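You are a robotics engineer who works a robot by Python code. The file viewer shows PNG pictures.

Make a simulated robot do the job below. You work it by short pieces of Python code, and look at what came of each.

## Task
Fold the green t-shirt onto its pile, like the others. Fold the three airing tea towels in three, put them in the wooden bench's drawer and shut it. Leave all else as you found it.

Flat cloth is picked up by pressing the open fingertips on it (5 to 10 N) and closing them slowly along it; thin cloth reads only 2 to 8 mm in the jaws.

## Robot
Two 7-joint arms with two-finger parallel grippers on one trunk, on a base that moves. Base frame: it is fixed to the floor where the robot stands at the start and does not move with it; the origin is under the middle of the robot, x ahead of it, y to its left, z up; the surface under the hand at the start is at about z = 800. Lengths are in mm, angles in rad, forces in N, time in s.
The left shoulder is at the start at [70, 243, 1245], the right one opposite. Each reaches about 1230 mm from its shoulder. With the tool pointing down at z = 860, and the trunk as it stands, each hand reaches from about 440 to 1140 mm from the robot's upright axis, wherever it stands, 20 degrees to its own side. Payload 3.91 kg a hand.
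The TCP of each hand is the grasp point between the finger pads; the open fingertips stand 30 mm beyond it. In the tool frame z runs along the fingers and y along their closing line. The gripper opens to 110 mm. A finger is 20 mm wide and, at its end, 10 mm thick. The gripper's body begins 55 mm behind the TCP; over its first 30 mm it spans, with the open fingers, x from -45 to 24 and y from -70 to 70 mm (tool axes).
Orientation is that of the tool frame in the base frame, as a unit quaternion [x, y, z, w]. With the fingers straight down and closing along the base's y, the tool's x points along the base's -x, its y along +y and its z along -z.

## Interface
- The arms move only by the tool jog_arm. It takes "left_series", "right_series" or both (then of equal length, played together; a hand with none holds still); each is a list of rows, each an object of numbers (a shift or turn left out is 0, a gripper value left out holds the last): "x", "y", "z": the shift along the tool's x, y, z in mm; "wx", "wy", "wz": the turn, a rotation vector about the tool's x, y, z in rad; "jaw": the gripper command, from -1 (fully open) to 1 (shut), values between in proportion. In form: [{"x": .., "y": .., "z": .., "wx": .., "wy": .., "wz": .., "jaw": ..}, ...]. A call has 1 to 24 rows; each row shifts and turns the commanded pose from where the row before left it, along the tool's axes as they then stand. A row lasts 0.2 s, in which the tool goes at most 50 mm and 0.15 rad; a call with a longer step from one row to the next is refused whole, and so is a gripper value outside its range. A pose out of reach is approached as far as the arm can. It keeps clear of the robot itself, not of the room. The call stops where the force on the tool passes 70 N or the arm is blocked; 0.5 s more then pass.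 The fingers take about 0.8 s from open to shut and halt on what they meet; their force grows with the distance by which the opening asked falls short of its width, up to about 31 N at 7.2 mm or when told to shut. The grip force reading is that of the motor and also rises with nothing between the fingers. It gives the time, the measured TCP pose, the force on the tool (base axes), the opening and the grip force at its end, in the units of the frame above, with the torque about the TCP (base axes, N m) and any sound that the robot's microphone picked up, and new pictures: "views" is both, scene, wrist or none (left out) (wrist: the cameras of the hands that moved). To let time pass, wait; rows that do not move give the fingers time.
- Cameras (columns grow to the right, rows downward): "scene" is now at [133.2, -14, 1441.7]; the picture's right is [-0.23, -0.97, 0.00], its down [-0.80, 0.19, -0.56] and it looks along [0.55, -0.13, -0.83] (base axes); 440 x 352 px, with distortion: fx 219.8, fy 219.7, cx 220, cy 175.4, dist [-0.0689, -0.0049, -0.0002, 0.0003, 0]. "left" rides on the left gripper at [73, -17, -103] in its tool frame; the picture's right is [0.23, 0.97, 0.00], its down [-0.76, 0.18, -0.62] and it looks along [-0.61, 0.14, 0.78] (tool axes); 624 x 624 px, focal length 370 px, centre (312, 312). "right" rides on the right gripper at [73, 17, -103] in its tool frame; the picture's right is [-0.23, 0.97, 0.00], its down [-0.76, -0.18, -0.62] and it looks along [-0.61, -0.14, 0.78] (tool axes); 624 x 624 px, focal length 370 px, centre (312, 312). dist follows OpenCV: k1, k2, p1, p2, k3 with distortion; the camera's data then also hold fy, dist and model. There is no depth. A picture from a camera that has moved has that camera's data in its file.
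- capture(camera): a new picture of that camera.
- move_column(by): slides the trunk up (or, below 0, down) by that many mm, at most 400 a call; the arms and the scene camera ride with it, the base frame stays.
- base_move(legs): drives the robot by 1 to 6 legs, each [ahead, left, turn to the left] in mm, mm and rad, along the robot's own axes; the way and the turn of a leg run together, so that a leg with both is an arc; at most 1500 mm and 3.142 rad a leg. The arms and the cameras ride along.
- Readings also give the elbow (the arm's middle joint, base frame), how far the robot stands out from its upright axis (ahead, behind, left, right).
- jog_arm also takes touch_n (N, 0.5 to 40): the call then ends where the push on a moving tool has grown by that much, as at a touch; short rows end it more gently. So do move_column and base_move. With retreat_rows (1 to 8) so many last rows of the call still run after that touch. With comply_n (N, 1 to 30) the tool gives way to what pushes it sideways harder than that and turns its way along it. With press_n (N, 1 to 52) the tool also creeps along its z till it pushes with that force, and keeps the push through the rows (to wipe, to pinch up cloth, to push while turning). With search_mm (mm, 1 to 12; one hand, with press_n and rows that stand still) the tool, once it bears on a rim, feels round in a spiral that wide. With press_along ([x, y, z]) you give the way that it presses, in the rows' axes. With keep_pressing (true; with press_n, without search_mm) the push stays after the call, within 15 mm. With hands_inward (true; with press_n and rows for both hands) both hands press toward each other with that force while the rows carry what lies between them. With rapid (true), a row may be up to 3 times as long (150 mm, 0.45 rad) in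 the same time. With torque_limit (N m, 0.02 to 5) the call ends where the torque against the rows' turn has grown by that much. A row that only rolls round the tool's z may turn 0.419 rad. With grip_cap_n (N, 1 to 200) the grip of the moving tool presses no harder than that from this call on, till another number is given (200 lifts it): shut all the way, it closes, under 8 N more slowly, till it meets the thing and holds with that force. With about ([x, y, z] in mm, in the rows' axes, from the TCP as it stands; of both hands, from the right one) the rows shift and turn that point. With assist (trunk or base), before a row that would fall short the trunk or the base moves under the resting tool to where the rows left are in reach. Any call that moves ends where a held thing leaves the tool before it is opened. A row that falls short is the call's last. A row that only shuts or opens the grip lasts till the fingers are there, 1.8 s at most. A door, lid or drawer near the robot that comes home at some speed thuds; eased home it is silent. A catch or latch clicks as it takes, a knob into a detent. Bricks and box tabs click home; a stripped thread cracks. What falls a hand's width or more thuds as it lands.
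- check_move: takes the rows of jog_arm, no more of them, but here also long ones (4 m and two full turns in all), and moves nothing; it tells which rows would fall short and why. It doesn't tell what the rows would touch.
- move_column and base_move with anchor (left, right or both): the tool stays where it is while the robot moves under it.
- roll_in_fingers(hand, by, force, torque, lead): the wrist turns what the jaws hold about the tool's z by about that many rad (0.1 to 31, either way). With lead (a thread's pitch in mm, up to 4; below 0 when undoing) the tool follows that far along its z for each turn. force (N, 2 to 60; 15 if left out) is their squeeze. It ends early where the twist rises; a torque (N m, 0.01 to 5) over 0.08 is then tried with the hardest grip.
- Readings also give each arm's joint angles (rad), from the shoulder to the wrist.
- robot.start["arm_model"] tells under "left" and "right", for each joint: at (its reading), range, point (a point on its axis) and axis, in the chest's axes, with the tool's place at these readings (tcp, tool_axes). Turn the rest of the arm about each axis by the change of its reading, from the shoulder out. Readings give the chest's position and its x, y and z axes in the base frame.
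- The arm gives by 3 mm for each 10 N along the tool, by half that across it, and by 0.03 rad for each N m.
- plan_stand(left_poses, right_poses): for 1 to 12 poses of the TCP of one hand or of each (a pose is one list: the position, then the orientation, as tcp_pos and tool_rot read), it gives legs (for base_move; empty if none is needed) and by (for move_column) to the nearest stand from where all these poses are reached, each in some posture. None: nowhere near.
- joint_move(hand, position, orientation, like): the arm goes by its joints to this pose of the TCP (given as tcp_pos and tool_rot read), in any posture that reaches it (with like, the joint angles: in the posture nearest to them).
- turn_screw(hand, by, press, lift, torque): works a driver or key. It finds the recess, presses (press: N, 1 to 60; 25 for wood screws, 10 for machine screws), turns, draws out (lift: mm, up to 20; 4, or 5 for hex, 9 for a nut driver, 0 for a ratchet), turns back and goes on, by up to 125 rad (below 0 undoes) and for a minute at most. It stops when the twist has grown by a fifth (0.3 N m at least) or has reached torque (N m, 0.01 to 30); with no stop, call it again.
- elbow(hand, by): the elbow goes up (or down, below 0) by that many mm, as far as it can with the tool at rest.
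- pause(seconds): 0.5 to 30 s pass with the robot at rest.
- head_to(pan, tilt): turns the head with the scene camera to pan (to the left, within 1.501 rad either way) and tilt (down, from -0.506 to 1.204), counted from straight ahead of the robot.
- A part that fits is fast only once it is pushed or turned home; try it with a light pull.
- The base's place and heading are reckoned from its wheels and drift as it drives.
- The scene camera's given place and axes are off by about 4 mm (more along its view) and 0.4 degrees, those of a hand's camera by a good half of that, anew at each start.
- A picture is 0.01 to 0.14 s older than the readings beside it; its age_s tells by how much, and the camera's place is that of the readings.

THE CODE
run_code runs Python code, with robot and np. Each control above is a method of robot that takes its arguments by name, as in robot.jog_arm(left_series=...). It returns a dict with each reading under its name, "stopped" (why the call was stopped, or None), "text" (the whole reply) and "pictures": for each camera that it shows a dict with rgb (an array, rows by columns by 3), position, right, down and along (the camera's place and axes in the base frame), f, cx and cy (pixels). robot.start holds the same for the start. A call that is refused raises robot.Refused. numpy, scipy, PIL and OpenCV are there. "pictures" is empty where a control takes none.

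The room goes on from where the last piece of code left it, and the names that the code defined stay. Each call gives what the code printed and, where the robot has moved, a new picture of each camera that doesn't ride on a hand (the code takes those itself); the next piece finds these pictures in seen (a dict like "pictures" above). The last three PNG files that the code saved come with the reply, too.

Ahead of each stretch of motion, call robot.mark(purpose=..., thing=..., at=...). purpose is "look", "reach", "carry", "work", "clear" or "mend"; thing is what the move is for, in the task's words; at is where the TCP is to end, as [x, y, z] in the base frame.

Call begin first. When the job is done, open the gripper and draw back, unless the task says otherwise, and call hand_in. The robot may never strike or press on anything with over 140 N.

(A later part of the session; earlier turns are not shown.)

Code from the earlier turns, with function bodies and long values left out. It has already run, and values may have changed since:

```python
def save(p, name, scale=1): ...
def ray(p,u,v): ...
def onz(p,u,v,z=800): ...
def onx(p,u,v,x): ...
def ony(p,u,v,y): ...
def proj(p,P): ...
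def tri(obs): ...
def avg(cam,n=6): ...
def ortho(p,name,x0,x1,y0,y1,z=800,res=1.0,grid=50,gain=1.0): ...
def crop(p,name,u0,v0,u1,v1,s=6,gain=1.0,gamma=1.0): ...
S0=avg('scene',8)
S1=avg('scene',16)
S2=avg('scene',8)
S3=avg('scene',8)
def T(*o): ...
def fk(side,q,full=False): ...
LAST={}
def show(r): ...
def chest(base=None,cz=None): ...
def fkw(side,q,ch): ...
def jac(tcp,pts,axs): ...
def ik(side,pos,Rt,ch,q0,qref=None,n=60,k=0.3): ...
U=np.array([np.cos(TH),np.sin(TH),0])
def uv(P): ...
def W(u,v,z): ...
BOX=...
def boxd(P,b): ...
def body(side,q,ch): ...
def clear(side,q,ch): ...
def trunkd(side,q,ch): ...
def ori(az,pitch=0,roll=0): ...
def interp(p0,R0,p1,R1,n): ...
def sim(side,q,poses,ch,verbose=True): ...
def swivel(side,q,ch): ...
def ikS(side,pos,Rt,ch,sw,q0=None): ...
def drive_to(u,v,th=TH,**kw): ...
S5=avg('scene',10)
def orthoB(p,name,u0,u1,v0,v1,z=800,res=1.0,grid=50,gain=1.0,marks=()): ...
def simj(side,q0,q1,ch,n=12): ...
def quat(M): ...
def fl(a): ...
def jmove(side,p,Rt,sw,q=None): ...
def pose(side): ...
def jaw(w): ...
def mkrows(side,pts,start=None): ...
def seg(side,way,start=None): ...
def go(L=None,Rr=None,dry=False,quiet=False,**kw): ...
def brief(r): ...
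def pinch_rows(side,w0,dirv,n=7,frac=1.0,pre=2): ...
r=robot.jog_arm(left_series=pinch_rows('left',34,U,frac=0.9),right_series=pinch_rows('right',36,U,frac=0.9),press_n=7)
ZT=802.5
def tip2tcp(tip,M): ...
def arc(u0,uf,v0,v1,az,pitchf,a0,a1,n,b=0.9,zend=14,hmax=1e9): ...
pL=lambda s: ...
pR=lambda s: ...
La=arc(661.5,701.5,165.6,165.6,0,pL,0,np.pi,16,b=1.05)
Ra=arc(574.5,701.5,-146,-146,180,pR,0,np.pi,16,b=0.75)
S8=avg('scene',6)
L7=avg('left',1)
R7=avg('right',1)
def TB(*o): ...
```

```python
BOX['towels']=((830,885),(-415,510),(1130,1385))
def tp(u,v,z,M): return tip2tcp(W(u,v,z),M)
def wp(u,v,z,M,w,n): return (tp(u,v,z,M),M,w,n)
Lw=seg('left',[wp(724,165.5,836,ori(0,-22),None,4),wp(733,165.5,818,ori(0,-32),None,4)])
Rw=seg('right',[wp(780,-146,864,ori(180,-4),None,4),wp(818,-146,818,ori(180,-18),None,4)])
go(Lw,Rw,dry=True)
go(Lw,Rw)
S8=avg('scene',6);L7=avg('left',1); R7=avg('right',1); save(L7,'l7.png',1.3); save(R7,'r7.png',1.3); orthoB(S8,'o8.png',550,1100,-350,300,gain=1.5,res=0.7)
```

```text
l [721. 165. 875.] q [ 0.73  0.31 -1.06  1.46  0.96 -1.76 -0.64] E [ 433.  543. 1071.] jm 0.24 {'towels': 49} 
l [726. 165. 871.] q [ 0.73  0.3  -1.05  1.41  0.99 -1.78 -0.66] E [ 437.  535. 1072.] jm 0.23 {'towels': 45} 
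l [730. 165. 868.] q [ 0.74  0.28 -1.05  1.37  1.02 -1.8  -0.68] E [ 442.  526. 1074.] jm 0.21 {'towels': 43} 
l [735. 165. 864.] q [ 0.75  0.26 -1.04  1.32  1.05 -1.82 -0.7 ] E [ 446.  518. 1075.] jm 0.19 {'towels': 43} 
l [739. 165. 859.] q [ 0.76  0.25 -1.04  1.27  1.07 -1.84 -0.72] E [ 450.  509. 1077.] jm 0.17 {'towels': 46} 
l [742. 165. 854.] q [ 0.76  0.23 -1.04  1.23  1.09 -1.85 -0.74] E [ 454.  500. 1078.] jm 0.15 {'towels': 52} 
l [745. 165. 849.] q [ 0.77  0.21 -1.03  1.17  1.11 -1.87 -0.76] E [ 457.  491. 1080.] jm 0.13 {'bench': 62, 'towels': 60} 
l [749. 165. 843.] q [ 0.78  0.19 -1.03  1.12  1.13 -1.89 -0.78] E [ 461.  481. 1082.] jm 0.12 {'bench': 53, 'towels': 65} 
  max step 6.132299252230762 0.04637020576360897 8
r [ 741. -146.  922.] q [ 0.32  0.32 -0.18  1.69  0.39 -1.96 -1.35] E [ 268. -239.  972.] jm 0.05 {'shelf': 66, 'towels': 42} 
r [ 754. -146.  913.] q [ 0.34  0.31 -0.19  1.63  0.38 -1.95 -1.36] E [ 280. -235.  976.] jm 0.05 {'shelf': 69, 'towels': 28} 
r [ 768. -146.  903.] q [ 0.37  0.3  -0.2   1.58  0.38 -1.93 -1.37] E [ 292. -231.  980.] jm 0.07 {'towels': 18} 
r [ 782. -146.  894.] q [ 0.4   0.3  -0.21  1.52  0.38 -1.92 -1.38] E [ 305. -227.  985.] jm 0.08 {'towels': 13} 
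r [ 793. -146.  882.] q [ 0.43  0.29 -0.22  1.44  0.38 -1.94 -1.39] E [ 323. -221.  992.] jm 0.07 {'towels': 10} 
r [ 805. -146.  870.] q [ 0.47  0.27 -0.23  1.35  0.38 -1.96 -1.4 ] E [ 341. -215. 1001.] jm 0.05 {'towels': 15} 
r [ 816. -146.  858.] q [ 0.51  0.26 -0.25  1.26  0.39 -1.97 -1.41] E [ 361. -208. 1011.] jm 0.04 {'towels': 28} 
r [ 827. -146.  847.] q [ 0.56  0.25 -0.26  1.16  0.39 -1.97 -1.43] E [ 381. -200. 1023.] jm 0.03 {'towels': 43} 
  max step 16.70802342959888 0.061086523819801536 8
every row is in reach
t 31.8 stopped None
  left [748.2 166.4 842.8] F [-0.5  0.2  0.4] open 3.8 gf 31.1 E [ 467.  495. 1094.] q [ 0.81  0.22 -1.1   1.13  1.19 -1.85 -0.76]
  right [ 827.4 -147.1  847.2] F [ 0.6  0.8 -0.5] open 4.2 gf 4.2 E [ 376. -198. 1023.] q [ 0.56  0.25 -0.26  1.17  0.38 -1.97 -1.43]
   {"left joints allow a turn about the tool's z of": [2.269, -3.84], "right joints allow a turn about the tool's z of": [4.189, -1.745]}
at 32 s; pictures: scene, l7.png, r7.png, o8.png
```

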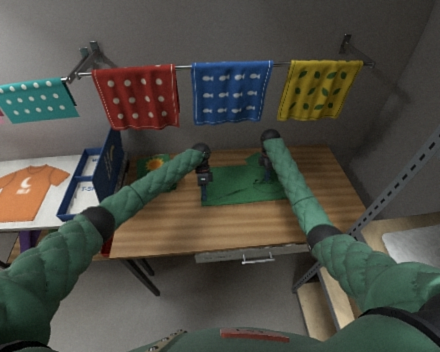

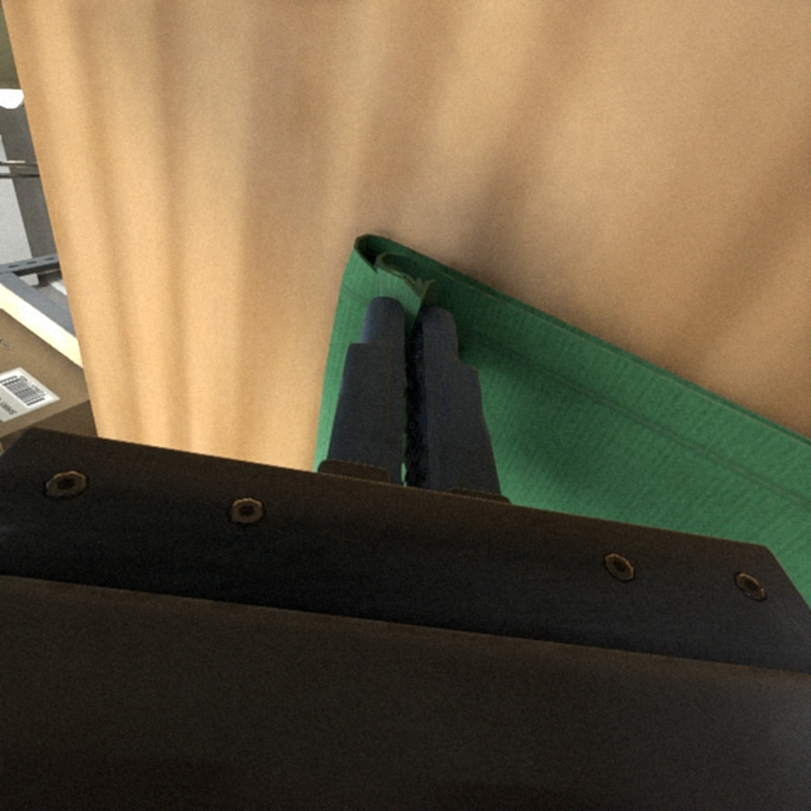

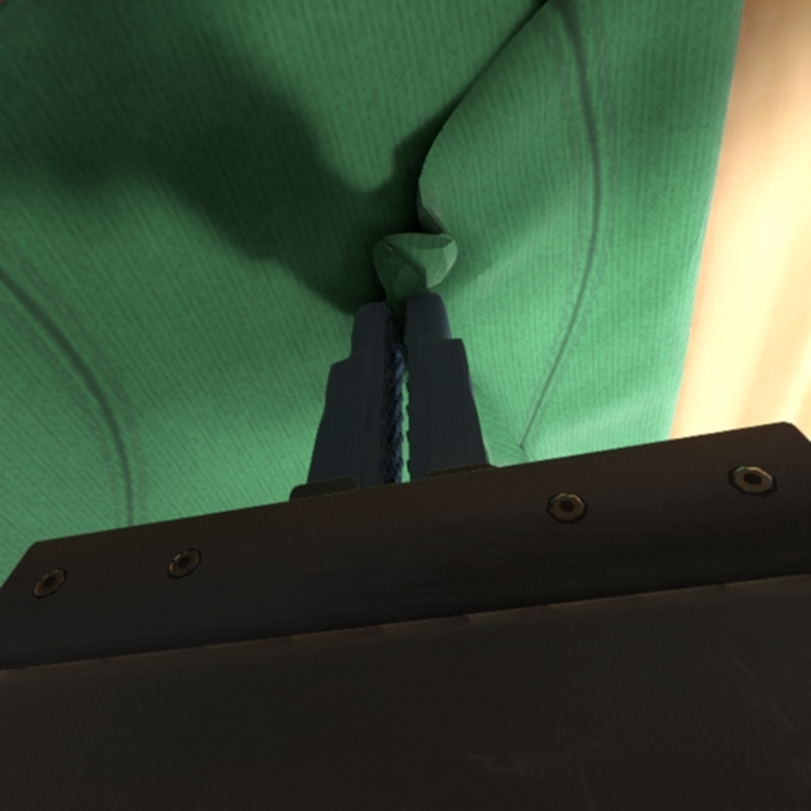

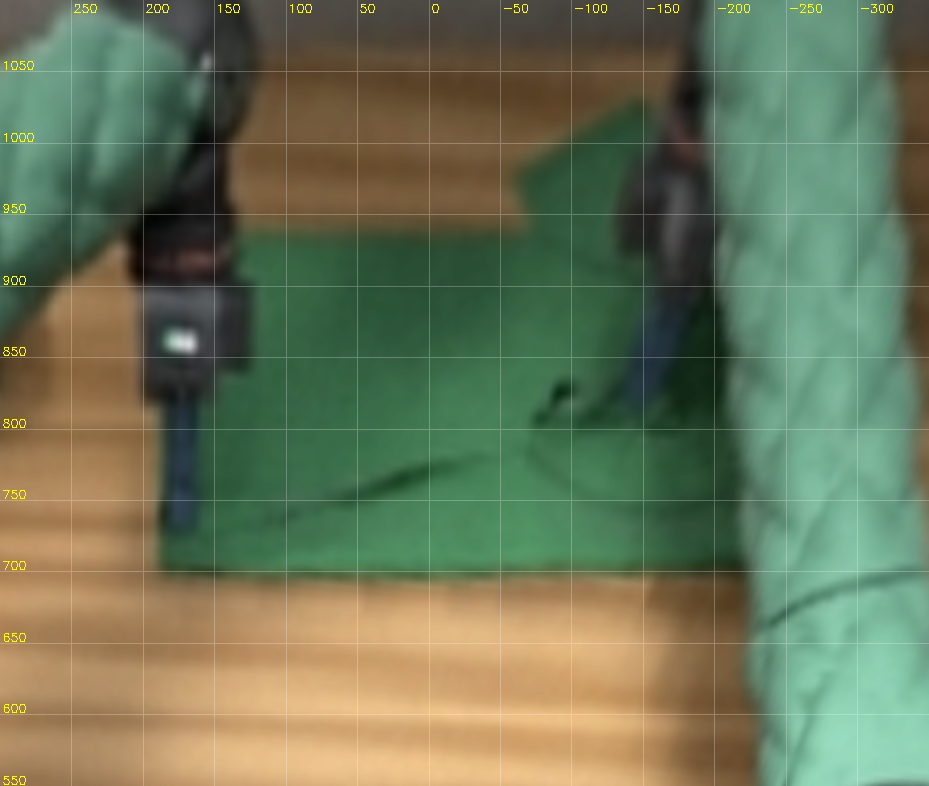

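```python
robot.mark(purpose='clear',thing='green t-shirt, near side',at=fl(tp(800,166,860,ori(0,-5))))
Lw=seg('left',[wp(738,166,821,ori(0,-32),24,2),wp(765,166,826,ori(0,-28),30,3),wp(810,166,862,ori(0,-5),34,4)])
Rw=seg('right',[wp(823,-146,819,ori(180,-18),24,2),wp(848,-146,824,ori(180,-15),30,3),wp(885,-146,850,ori(180,8),36,4)])
go(Lw,Rw,dry=True)
go(Lw,Rw)
S8=avg('scene',6);L7=avg('left',1); R7=avg('right',1); save(L7,'l7.png',1.3); save(R7,'r7.png',1.3); orthoB(S8,'o8.png',550,1100,-350,300,gain=1.5,res=0.7)
```

```text
l [751. 166. 845.] q [ 0.81  0.21 -1.1   1.12  1.19 -1.85 -0.77] E [ 471.  488. 1096.] jm 0.15 {'bench': 54, 'towels': 65} 
l [754. 166. 846.] q [ 0.82  0.21 -1.1   1.11  1.19 -1.86 -0.77] E [ 473.  486. 1097.] jm 0.15 {'bench': 55, 'towels': 63} 
l [762. 166. 848.] q [ 0.82  0.2  -1.1   1.1   1.18 -1.84 -0.78] E [ 477.  485. 1101.] jm 0.16 {'bench': 58, 'towels': 58} 
l [771. 166. 850.] q [ 0.83  0.2  -1.1   1.09  1.17 -1.83 -0.79] E [ 480.  484. 1104.] jm 0.17 {'bench': 62, 'towels': 54} 
l [779. 166. 852.] q [ 0.84  0.2  -1.1   1.09  1.16 -1.81 -0.79] E [ 483.  482. 1108.] jm 0.19 {'bench': 66, 'towels': 49} 
l [787. 166. 862.] q [ 0.85  0.22 -1.11  1.15  1.11 -1.76 -0.77] E [ 483.  496. 1110.] jm 0.21 {'towels': 34} 
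l [796. 166. 872.] q [ 0.85  0.25 -1.12  1.21  1.05 -1.71 -0.74] E [ 482.  508. 1113.] jm 0.26 {'towels': 21} 
l [804. 166. 882.] q [ 0.85  0.27 -1.12  1.26  1.   -1.66 -0.72] E [ 481.  519. 1116.] jm 0.31 {'towels': 9} 
l [813. 166. 892.] q [ 0.86  0.29 -1.13  1.31  0.94 -1.61 -0.69] E [ 481.  529. 1118.] jm 0.36 {'towels': -1} 
  max step 12.9336100359328 0.10035643198967402 9
r [ 830. -147.  847.] q [ 0.56  0.25 -0.26  1.15  0.38 -1.97 -1.43] E [ 383. -199. 1025.] jm 0.04 {'towels': 48} 
r [ 832. -146.  848.] q [ 0.57  0.24 -0.26  1.14  0.38 -1.97 -1.43] E [ 386. -198. 1027.] jm 0.04 {'towels': 49} 
r [ 840. -146.  849.] q [ 0.58  0.24 -0.26  1.13  0.38 -1.95 -1.44] E [ 390. -197. 1030.] jm 0.05 {'towels': 47} 
r [ 848. -146.  851.] q [ 0.59  0.24 -0.26  1.12  0.38 -1.93 -1.44] E [ 395. -196. 1033.] jm 0.07 {'towels': 44} 
r [ 856. -146.  853.] q [ 0.6   0.24 -0.26  1.11  0.37 -1.91 -1.44] E [ 399. -195. 1036.] jm 0.08 {'towels': 41} 
r [ 862. -146.  860.] q [ 0.58  0.25 -0.25  1.17  0.36 -1.85 -1.44] E [ 388. -200. 1029.] jm 0.11 {'towels': 31} 
r [ 868. -146.  866.] q [ 0.55  0.25 -0.25  1.23  0.35 -1.78 -1.43] E [ 377. -204. 1022.] jm 0.18 {'towels': 22} 
r [ 875. -146.  873.] q [ 0.53  0.26 -0.24  1.28  0.34 -1.71 -1.43] E [ 366. -208. 1015.] jm 0.25 {'towels': 15} 
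r [ 881. -146.  880.] q [ 0.5   0.27 -0.23  1.33  0.33 -1.63 -1.42] E [ 355. -211. 1009.] jm 0.32 {'towels': 10} 
  max step 9.160112573518777 0.10035643198967399 9
every row is in reach
t 34.5 stopped None
  left [813.6 166.  891.6] F [-0.1  0.2  0.2] open 33.9 gf 0.1 E [ 478.  532. 1117.] q [ 0.86  0.29 -1.13  1.32  0.92 -1.62 -0.7 ]
  right [ 880.6 -146.   879.4] F [-0.1 -0.   0.2] open 36.2 gf 0.0 E [ 351. -208. 1008.] q [ 0.5   0.26 -0.22  1.34  0.32 -1.63 -1.42]
   {"left joints allow a turn about the tool's z of": [2.443, -4.189], "right joints allow a turn about the tool's z of": [2.793, -1.92]}
at 34 s; pictures: scene, l7.png, r7.png, o8.png
```

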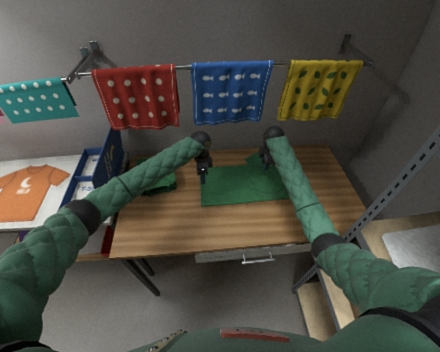

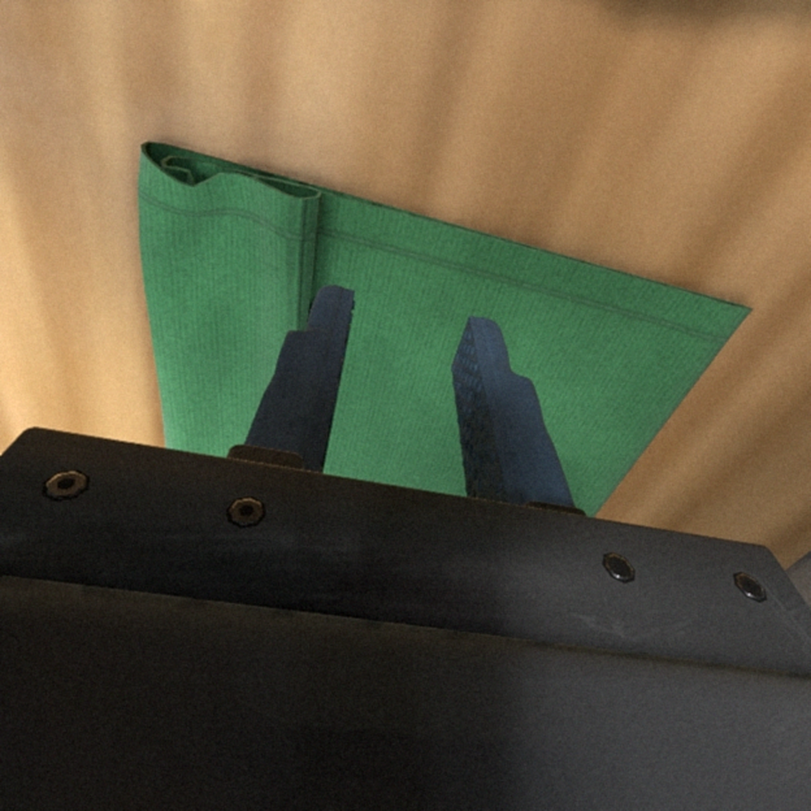

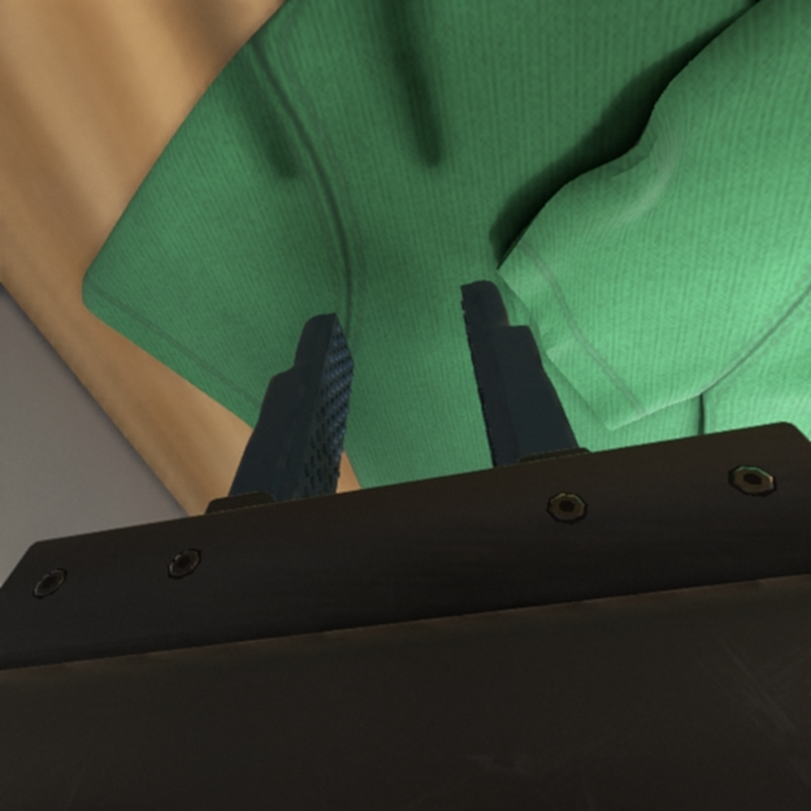

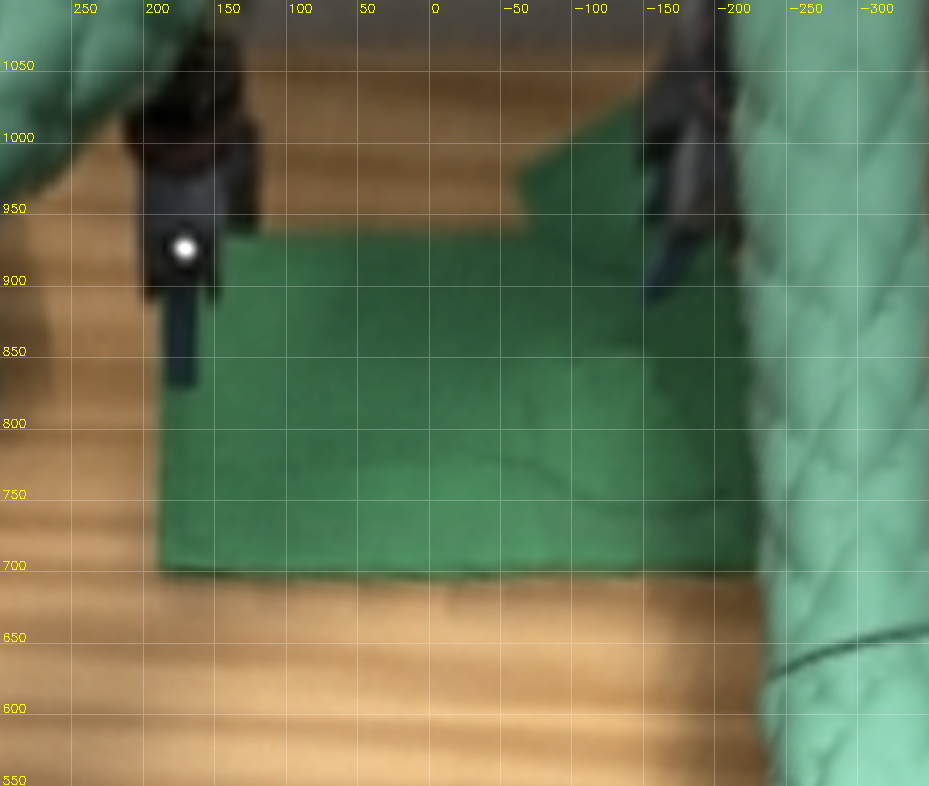

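```python
L7=avg('left',3); R7=avg('right',3)
orthoB(L7,'ol.png',660,1000,40,260,res=0.35,grid=20,z=802)
orthoB(R7,'or.png',720,1100,-260,20,res=0.4,grid=20,z=802)
crop(L7,'c.png',90,90,290,200,s=5,gain=1.5)
```

```text
at 34 s; pictures: ol.png, or.png, c.png
```

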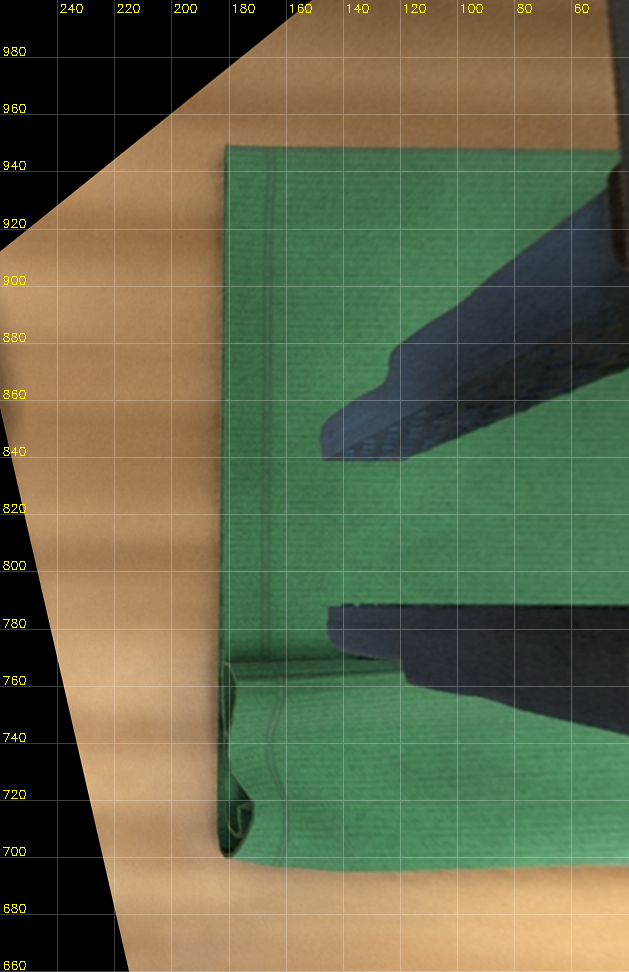

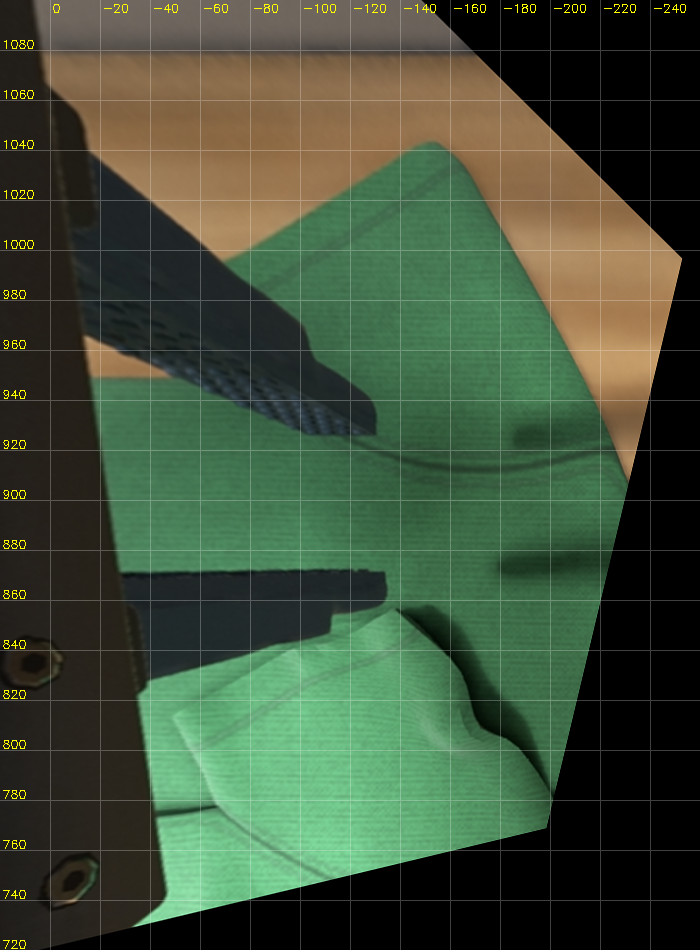

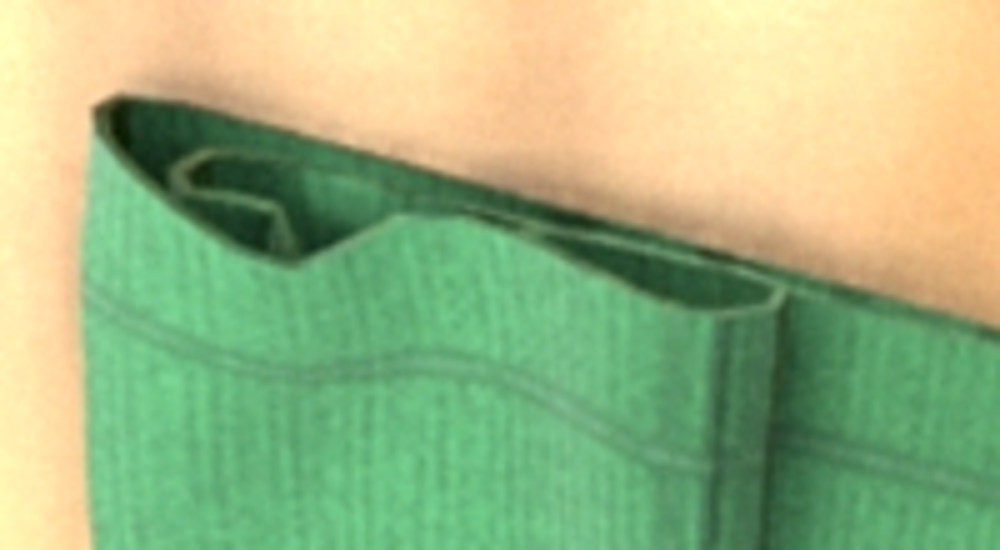

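```python
BOX['wall']=((1074,1200),(-2000,2000),(0,2500))
robot.mark(purpose='reach',thing='green t-shirt, far side',at=fl(W(924,166,833)))
Lw=seg('left',[(W(890,166,868),ori(0,3),34,3),(W(924,166,850),ori(0),34,2),(W(924,166,836),ori(0),34,2)])
Rw=seg('right',[(W(965,-140,862),ori(180,5),36,3),(W(1000,-139,848),ori(180),36,2),(W(1000,-139,836),ori(180),36,2)])
go(Lw,Rw,dry=True)
```

```text
l [839. 166. 884.] q [ 0.87  0.26 -1.13  1.25  0.9  -1.57 -0.73] E [ 487.  517. 1121.] jm 0.41 {'towels': 0} 
l [865. 166. 876.] q [ 0.89  0.24 -1.14  1.18  0.87 -1.51 -0.76] E [ 494.  505. 1126.] jm 0.47 {'towels': 5} 
l [890. 166. 868.] q [ 0.9   0.22 -1.14  1.11  0.84 -1.45 -0.79] E [ 500.  492. 1131.] jm 0.53 {'towels': 10} 
l [907. 166. 859.] q [ 0.92  0.18 -1.14  1.02  0.87 -1.44 -0.84] E [ 508.  472. 1137.] jm 0.57 {'towels': 11} 
l [924. 166. 850.] q [ 0.94  0.14 -1.13  0.9   0.89 -1.42 -0.89] E [ 517.  449. 1145.] jm 0.54 {'towels': 13} 
l [924. 166. 843.] q [ 0.94  0.13 -1.13  0.89  0.88 -1.41 -0.9 ] E [ 516.  446. 1143.] jm 0.53 {'towels': 15} 
l [924. 166. 836.] q [ 0.93  0.13 -1.13  0.87  0.88 -1.4  -0.91] E [ 515.  443. 1142.] jm 0.53 {'towels': 21} 
  max step 26.651163808688985 0.046804660666607004 7
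r [ 909. -144.  874.] q [ 0.56  0.25 -0.24  1.22  0.32 -1.61 -1.44] E [ 382. -200. 1024.] jm 0.39 {'towels': 11} 
r [ 937. -142.  868.] q [ 0.63  0.23 -0.25  1.1   0.32 -1.58 -1.46] E [ 411. -189. 1043.] jm 0.41 {'towels': 19} 
r [ 965. -140.  862.] q [ 0.7   0.2  -0.26  0.96  0.31 -1.54 -1.48] E [ 442. -176. 1067.] jm 0.45 {'wall': 44, 'towels': 23} 
r [ 982. -139.  855.] q [ 0.77  0.18 -0.27  0.83  0.31 -1.52 -1.5 ] E [ 468. -165. 1092.] jm 0.48 {'wall': 24, 'towels': 19} 
r [1000. -139.  848.] q [ 0.85  0.16 -0.28  0.66  0.31 -1.48 -1.53] E [ 499. -151. 1125.] jm 0.51 {'wall': 4, 'towels': 10} 
r [1000. -139.  842.] q [ 0.86  0.15 -0.28  0.64  0.31 -1.47 -1.53] E [ 500. -149. 1126.] jm 0.53 {'wall': 3, 'towels': 11} 
r [1000. -139.  836.] q [ 0.86  0.15 -0.28  0.62  0.31 -1.45 -1.53] E [ 501. -148. 1128.] jm 0.55 {'wall': 3, 'towels': 14} 
  max step 28.779506594036075 0.04363323129985824 7
every row is in reach
at 34 s; pictures: scene
```

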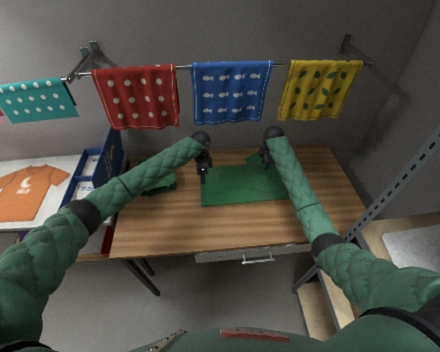

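```python
Rw=seg('right',[(W(962,-140,862),ori(180,5),36,3),(W(996,-139,848),ori(180),36,2),(W(996,-139,836),ori(180),36,2)])
go(Lw,Rw)
robot.mark(purpose='work',thing='green t-shirt, pinch far side',at=fl(W(909,166,832)))
r=robot.jog_arm(left_series=pinch_rows('left',34,-U,frac=0.9,pre=5),right_series=pinch_rows('right',36,-U,frac=0.9,pre=5),press_n=7); LAST.update(r); brief(r)
L7=avg('left',1); R7=avg('right',1); save(L7,'l7.png',1.3); save(R7,'r7.png',1.3)
```

```text
t 36.3 stopped None
  left [923.4 166.  834.9] F [-0.   0.2  0.5] open 33.9 gf 0.1 E [ 511.  448. 1140.] q [ 0.93  0.13 -1.12  0.89  0.87 -1.4  -0.9 ]
  right [ 996.4 -138.3  836.1] F [ 0.6 -0.5 -0.4] open 36.2 gf 0.0 E [ 491. -149. 1120.] q [ 0.84  0.16 -0.29  0.67  0.31 -1.47 -1.52]
   {"left joints allow a turn about the tool's z of": [2.094, -4.363], "right joints allow a turn about the tool's z of": [4.712, -1.571]}
t 39.2 stopped None
  left [909.6 165.  832.3] F [2.  0.5 7.1] open 5.4 gf 6.1 E [ 505.  457. 1132.] q [ 0.91  0.15 -1.12  0.94  0.86 -1.41 -0.87]
  right [ 981.6 -137.8  832.8] F [ 2.  -0.3  6.5] open 5.1 gf 4.2 E [ 474. -156. 1101.] q [ 0.79  0.17 -0.29  0.75  0.32 -1.49 -1.51]
   {'left_mean force': [1.99, 0.16, 7.44], 'right_mean force': [1.95, -0.32, 6.26], "left joints allow a turn about the tool's z of": [2.094, -4.363], "right joints allow a turn about the tool's z of": [4.887, -1.571]}
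at 39 s; pictures: scene, l7.png, r7.png
```

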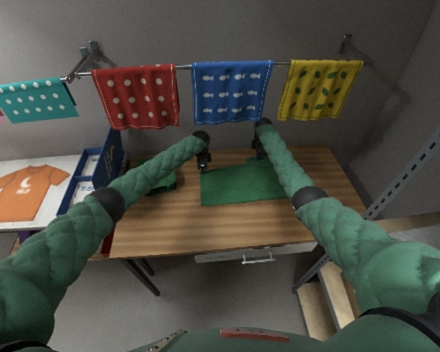

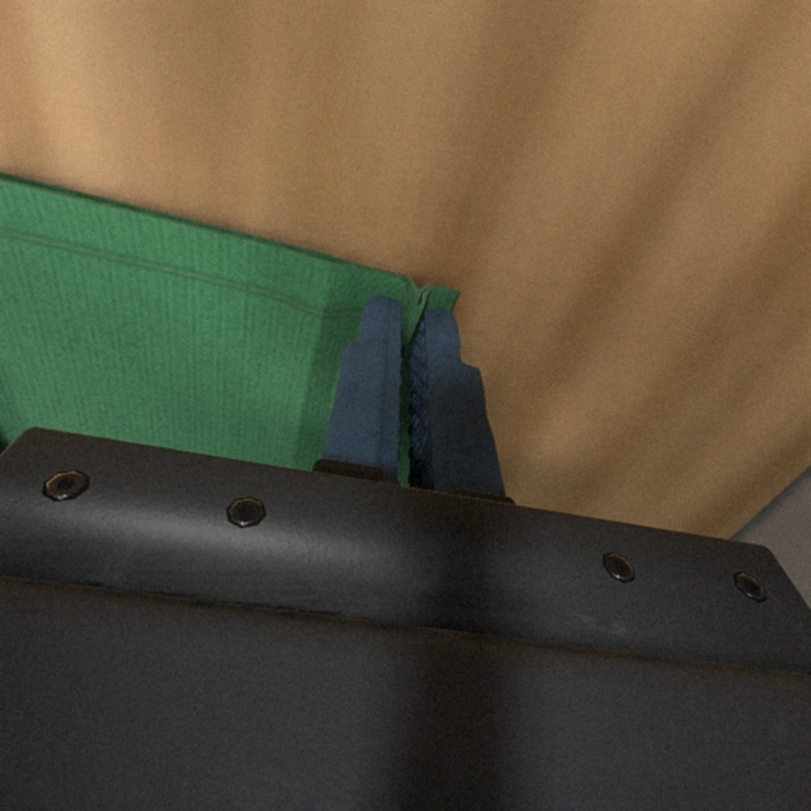

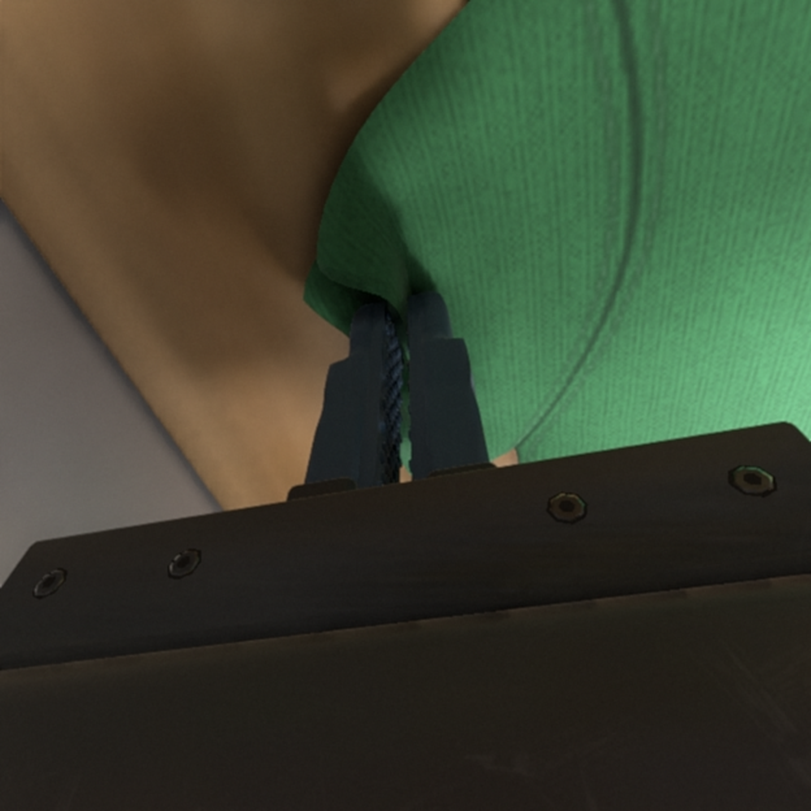

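```python
pL=lambda s:40*min(1,s*1.3); pR=lambda s:42*min(1,s*1.8)
La=arc(909.6,868.5,165,165,0,pL,0,np.pi,16,b=0.95,zend=19); Ra=arc(981.6,868,-138,-138,180,pR,0,np.pi,16,b=0.68,zend=24)
go(La,Ra,dry=True)
```

```text
l [898. 165. 857.] q [ 0.88  0.23 -1.15  1.14  0.75 -1.36 -0.75] E [ 492.  498. 1122.] jm 0.57 {'towels': 26} 
l [874. 165. 874.] q [ 0.84  0.3  -1.18  1.33  0.6  -1.31 -0.62] E [ 473.  536. 1111.] jm 0.65 {'towels': 26} 
l [846. 165. 878.] q [ 0.79  0.36 -1.21  1.47  0.41 -1.26 -0.5 ] E [ 451.  565. 1097.] jm 0.71 {'towels': 38} 
l [821. 165. 868.] q [ 0.74  0.39 -1.24  1.55  0.19 -1.2  -0.37] E [ 426.  582. 1080.] jm 0.76 {'bench': 67} 
l [809. 165. 851.] q [ 0.71  0.39 -1.26  1.55  0.15 -1.19 -0.35] E [ 416.  583. 1072.] jm 0.79 {'bench': 49, 'drawer': 69} 
l [808. 165. 844.] q [ 0.71  0.39 -1.26  1.55  0.14 -1.18 -0.34] E [ 415.  582. 1070.] jm 0.79 {'bench': 42, 'drawer': 62} 
  max step 9.715308845464257 0.06108244746233389 16
r [ 955. -138.  879.] q [ 0.61  0.23 -0.26  1.14  0.3  -1.46 -1.44] E [ 404. -193. 1039.] jm 0.51 {'wall': 30, 'towels': 17} 
r [ 897. -138.  909.] q [ 0.42  0.28 -0.22  1.48  0.26 -1.35 -1.38] E [ 315. -221.  988.] jm 0.57 {'towels': 4} 
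r [ 826. -138.  914.] q [ 0.21  0.32 -0.18  1.72  0.19 -1.15 -1.33] E [ 213. -238.  953.] jm 0.69 {'shelf': 68, 'towels': 27} 
r [ 768. -138.  897.] q [ 0.09  0.33 -0.17  1.83  0.17 -1.14 -1.31] E [ 155. -247.  942.] jm 0.69 {'shelf': 60} 
r [ 737. -138.  862.] q [ 0.02  0.33 -0.17  1.83  0.15 -1.08 -1.3 ] E [ 118. -247.  938.] jm 0.68 {'shelf': 60, 'bench': 57} 
r [ 734. -138.  849.] q [ 0.01  0.33 -0.17  1.82  0.15 -1.05 -1.3 ] E [ 114. -245.  937.] jm 0.69 {'shelf': 61, 'bench': 43, 'drawer': 63} 
  max step 24.227030004059134 0.0824668071567322 16
every row is in reach
at 39 s; pictures: scene
```

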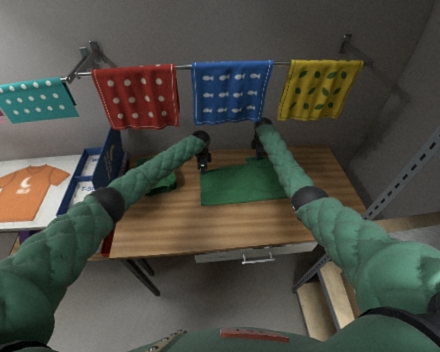

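```python
robot.mark(purpose='work',thing='green t-shirt, fold far side in',at=fl(La[-1][0]))
go(La,Ra)
S8=avg('scene',6);L7=avg('left',1); R7=avg('right',1); save(L7,'l7.png',1.3); save(R7,'r7.png',1.3); orthoB(S8,'o8.png',550,1100,-350,300,gain=1.5,res=0.7)
```

```text
t 42.9 stopped None
  left [806.8 165.8 842. ] F [ 0.5  0.3 -0.1] open 5.1 gf 4.7 E [ 410.  585. 1068.] q [ 0.7   0.39 -1.25  1.54  0.13 -1.16 -0.34]
  right [ 733.  -138.3  847.3] F [-1.  -0.8  1.7] open 3.5 gf 31.1 E [ 115. -243.  938.] q [ 0.02  0.33 -0.17  1.8   0.14 -1.05 -1.3 ]
   {"left joints allow a turn about the tool's z of": [3.665, -2.618], "right joints allow a turn about the tool's z of": [1.222, -3.665]}
at 43 s; pictures: scene, l7.png, r7.png, o8.png
```

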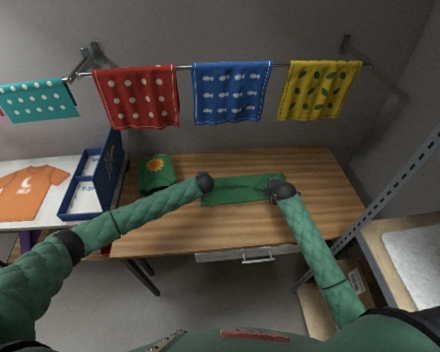

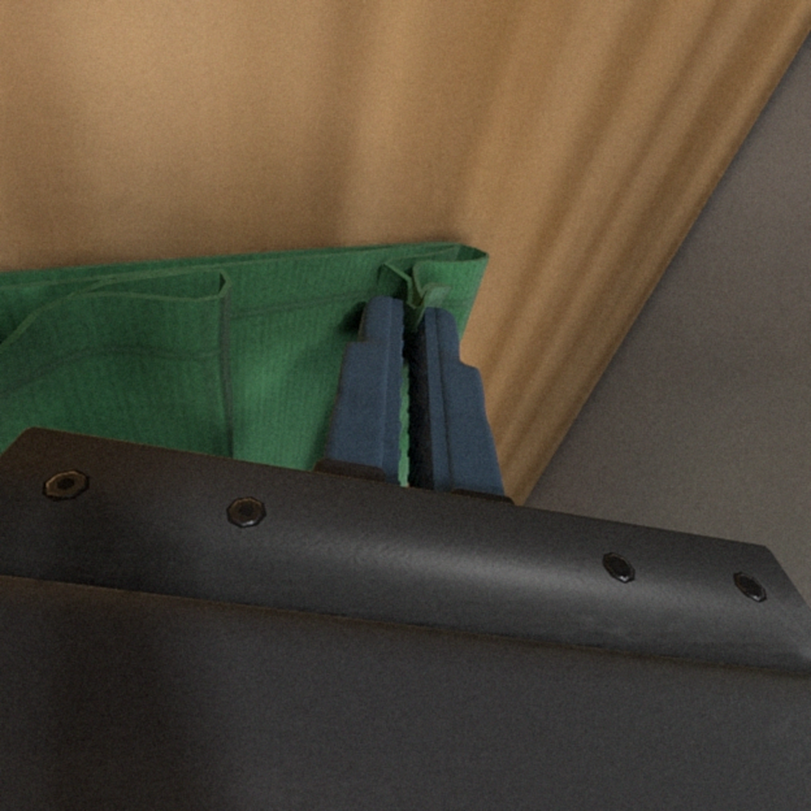

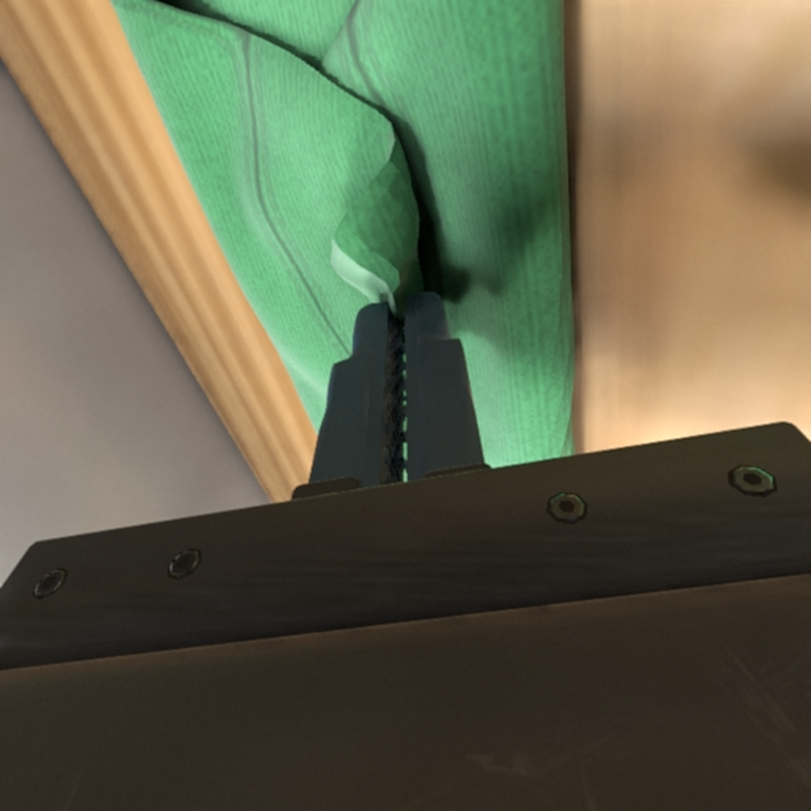

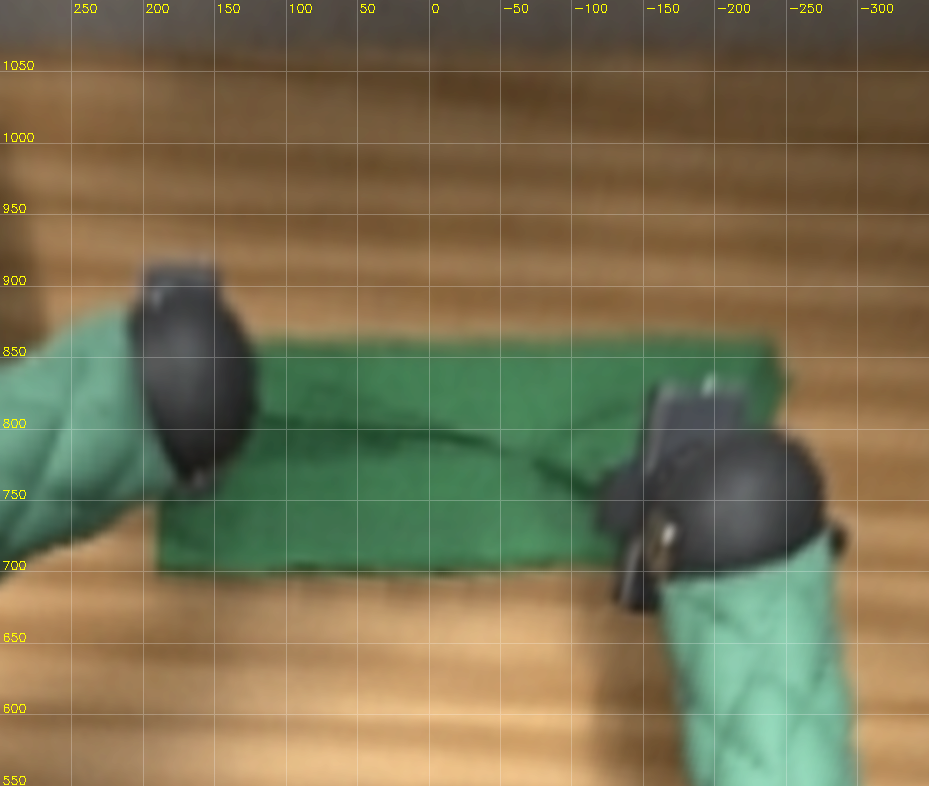

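```python
robot.mark(purpose='clear',thing='green t-shirt, far side',at=fl(tp(740,150,900,ori(0,20))))
Lw=seg('left',[wp(822,166,824,ori(0,40),24,2),wp(796,166,830,ori(0,40),30,3),wp(760,150,895,ori(-15,25),40,4)])
Rw=seg('right',[wp(748,-138,831,ori(180,42),24,2),wp(718,-138,838,ori(180,42),30,3),wp(690,-165,895,ori(165,30),40,4)])
go(Lw,Rw)
S9=avg('scene',8);L9=avg('left',2); R9=avg('right',2); save(L9,'l7.png',1.3); save(R9,'r7.png',1.3); orthoB(S9,'o8.png',550,1100,-350,600,gain=1.5,res=0.8)
```

```text
t 45.2 stopped None
  left [746.4 150.8 921.6] F [0.4 0.1 0. ] open 40.0 gf 0.0 E [ 441.  604. 1108.] q [ 0.8   0.43 -1.28  1.73  0.47 -1.43 -0.63]
  right [ 674.2 -166.   920.9] F [-0.4 -1.1  0.8] open 40.6 gf 0.0 E [  99. -239.  935.] q [-0.01  0.31 -0.04  2.    0.25 -1.42 -1.14]
   {"left joints allow a turn about the tool's z of": [3.142, -3.142], "right joints allow a turn about the tool's z of": [1.222, -3.491]}
at 45 s; pictures: scene, l7.png, r7.png, o8.png
```

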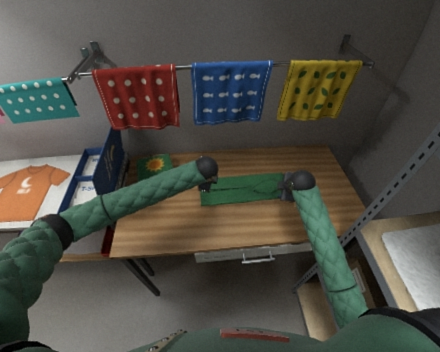

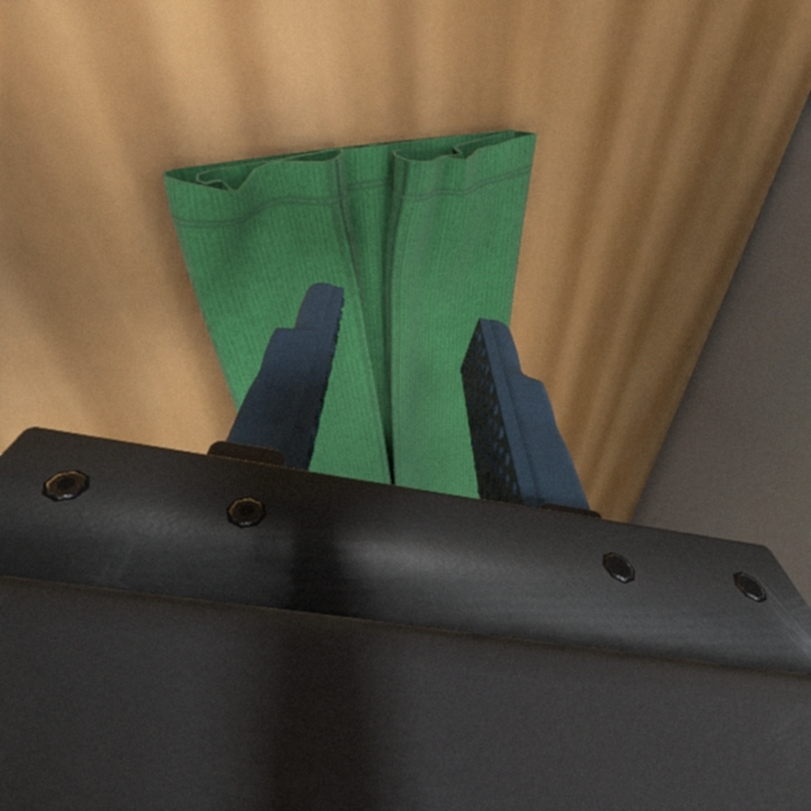

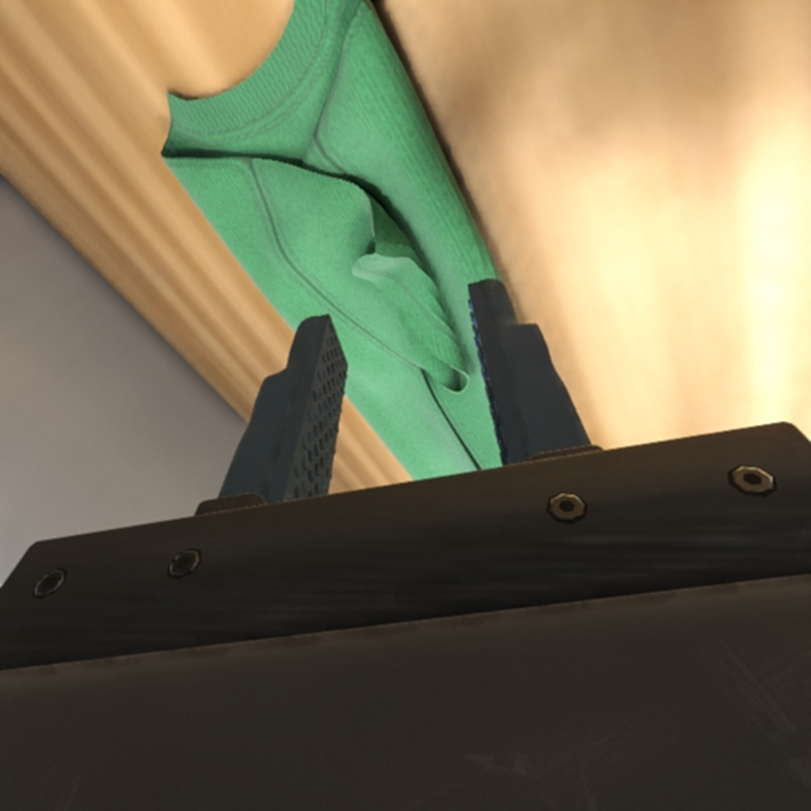

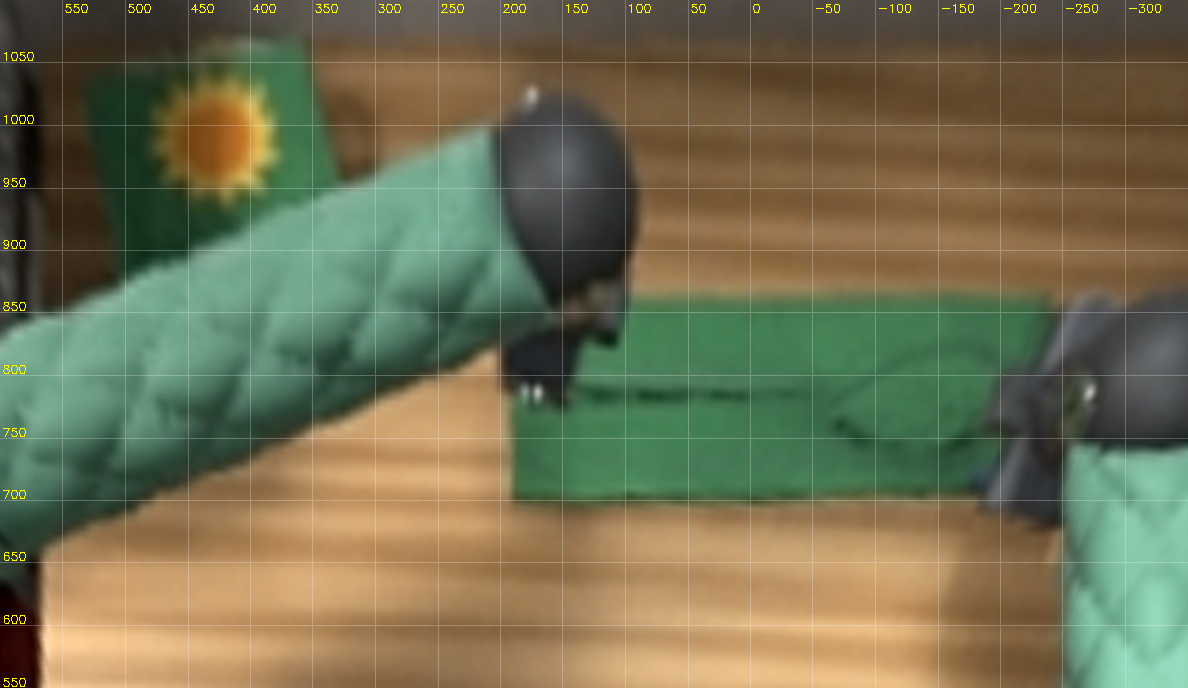

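```python
orthoB(R9,'or.png',660,920,-290,20,res=0.35,grid=20,z=805)
orthoB(L9,'ol.png',660,920,0,220,res=0.35,grid=20,z=804)
orthoB(S8,'op.png',740,1080,260,560,res=0.4,grid=20,z=850,gain=1.8)
```

```text
at 45 s; pictures: or.png, ol.png, op.png
```

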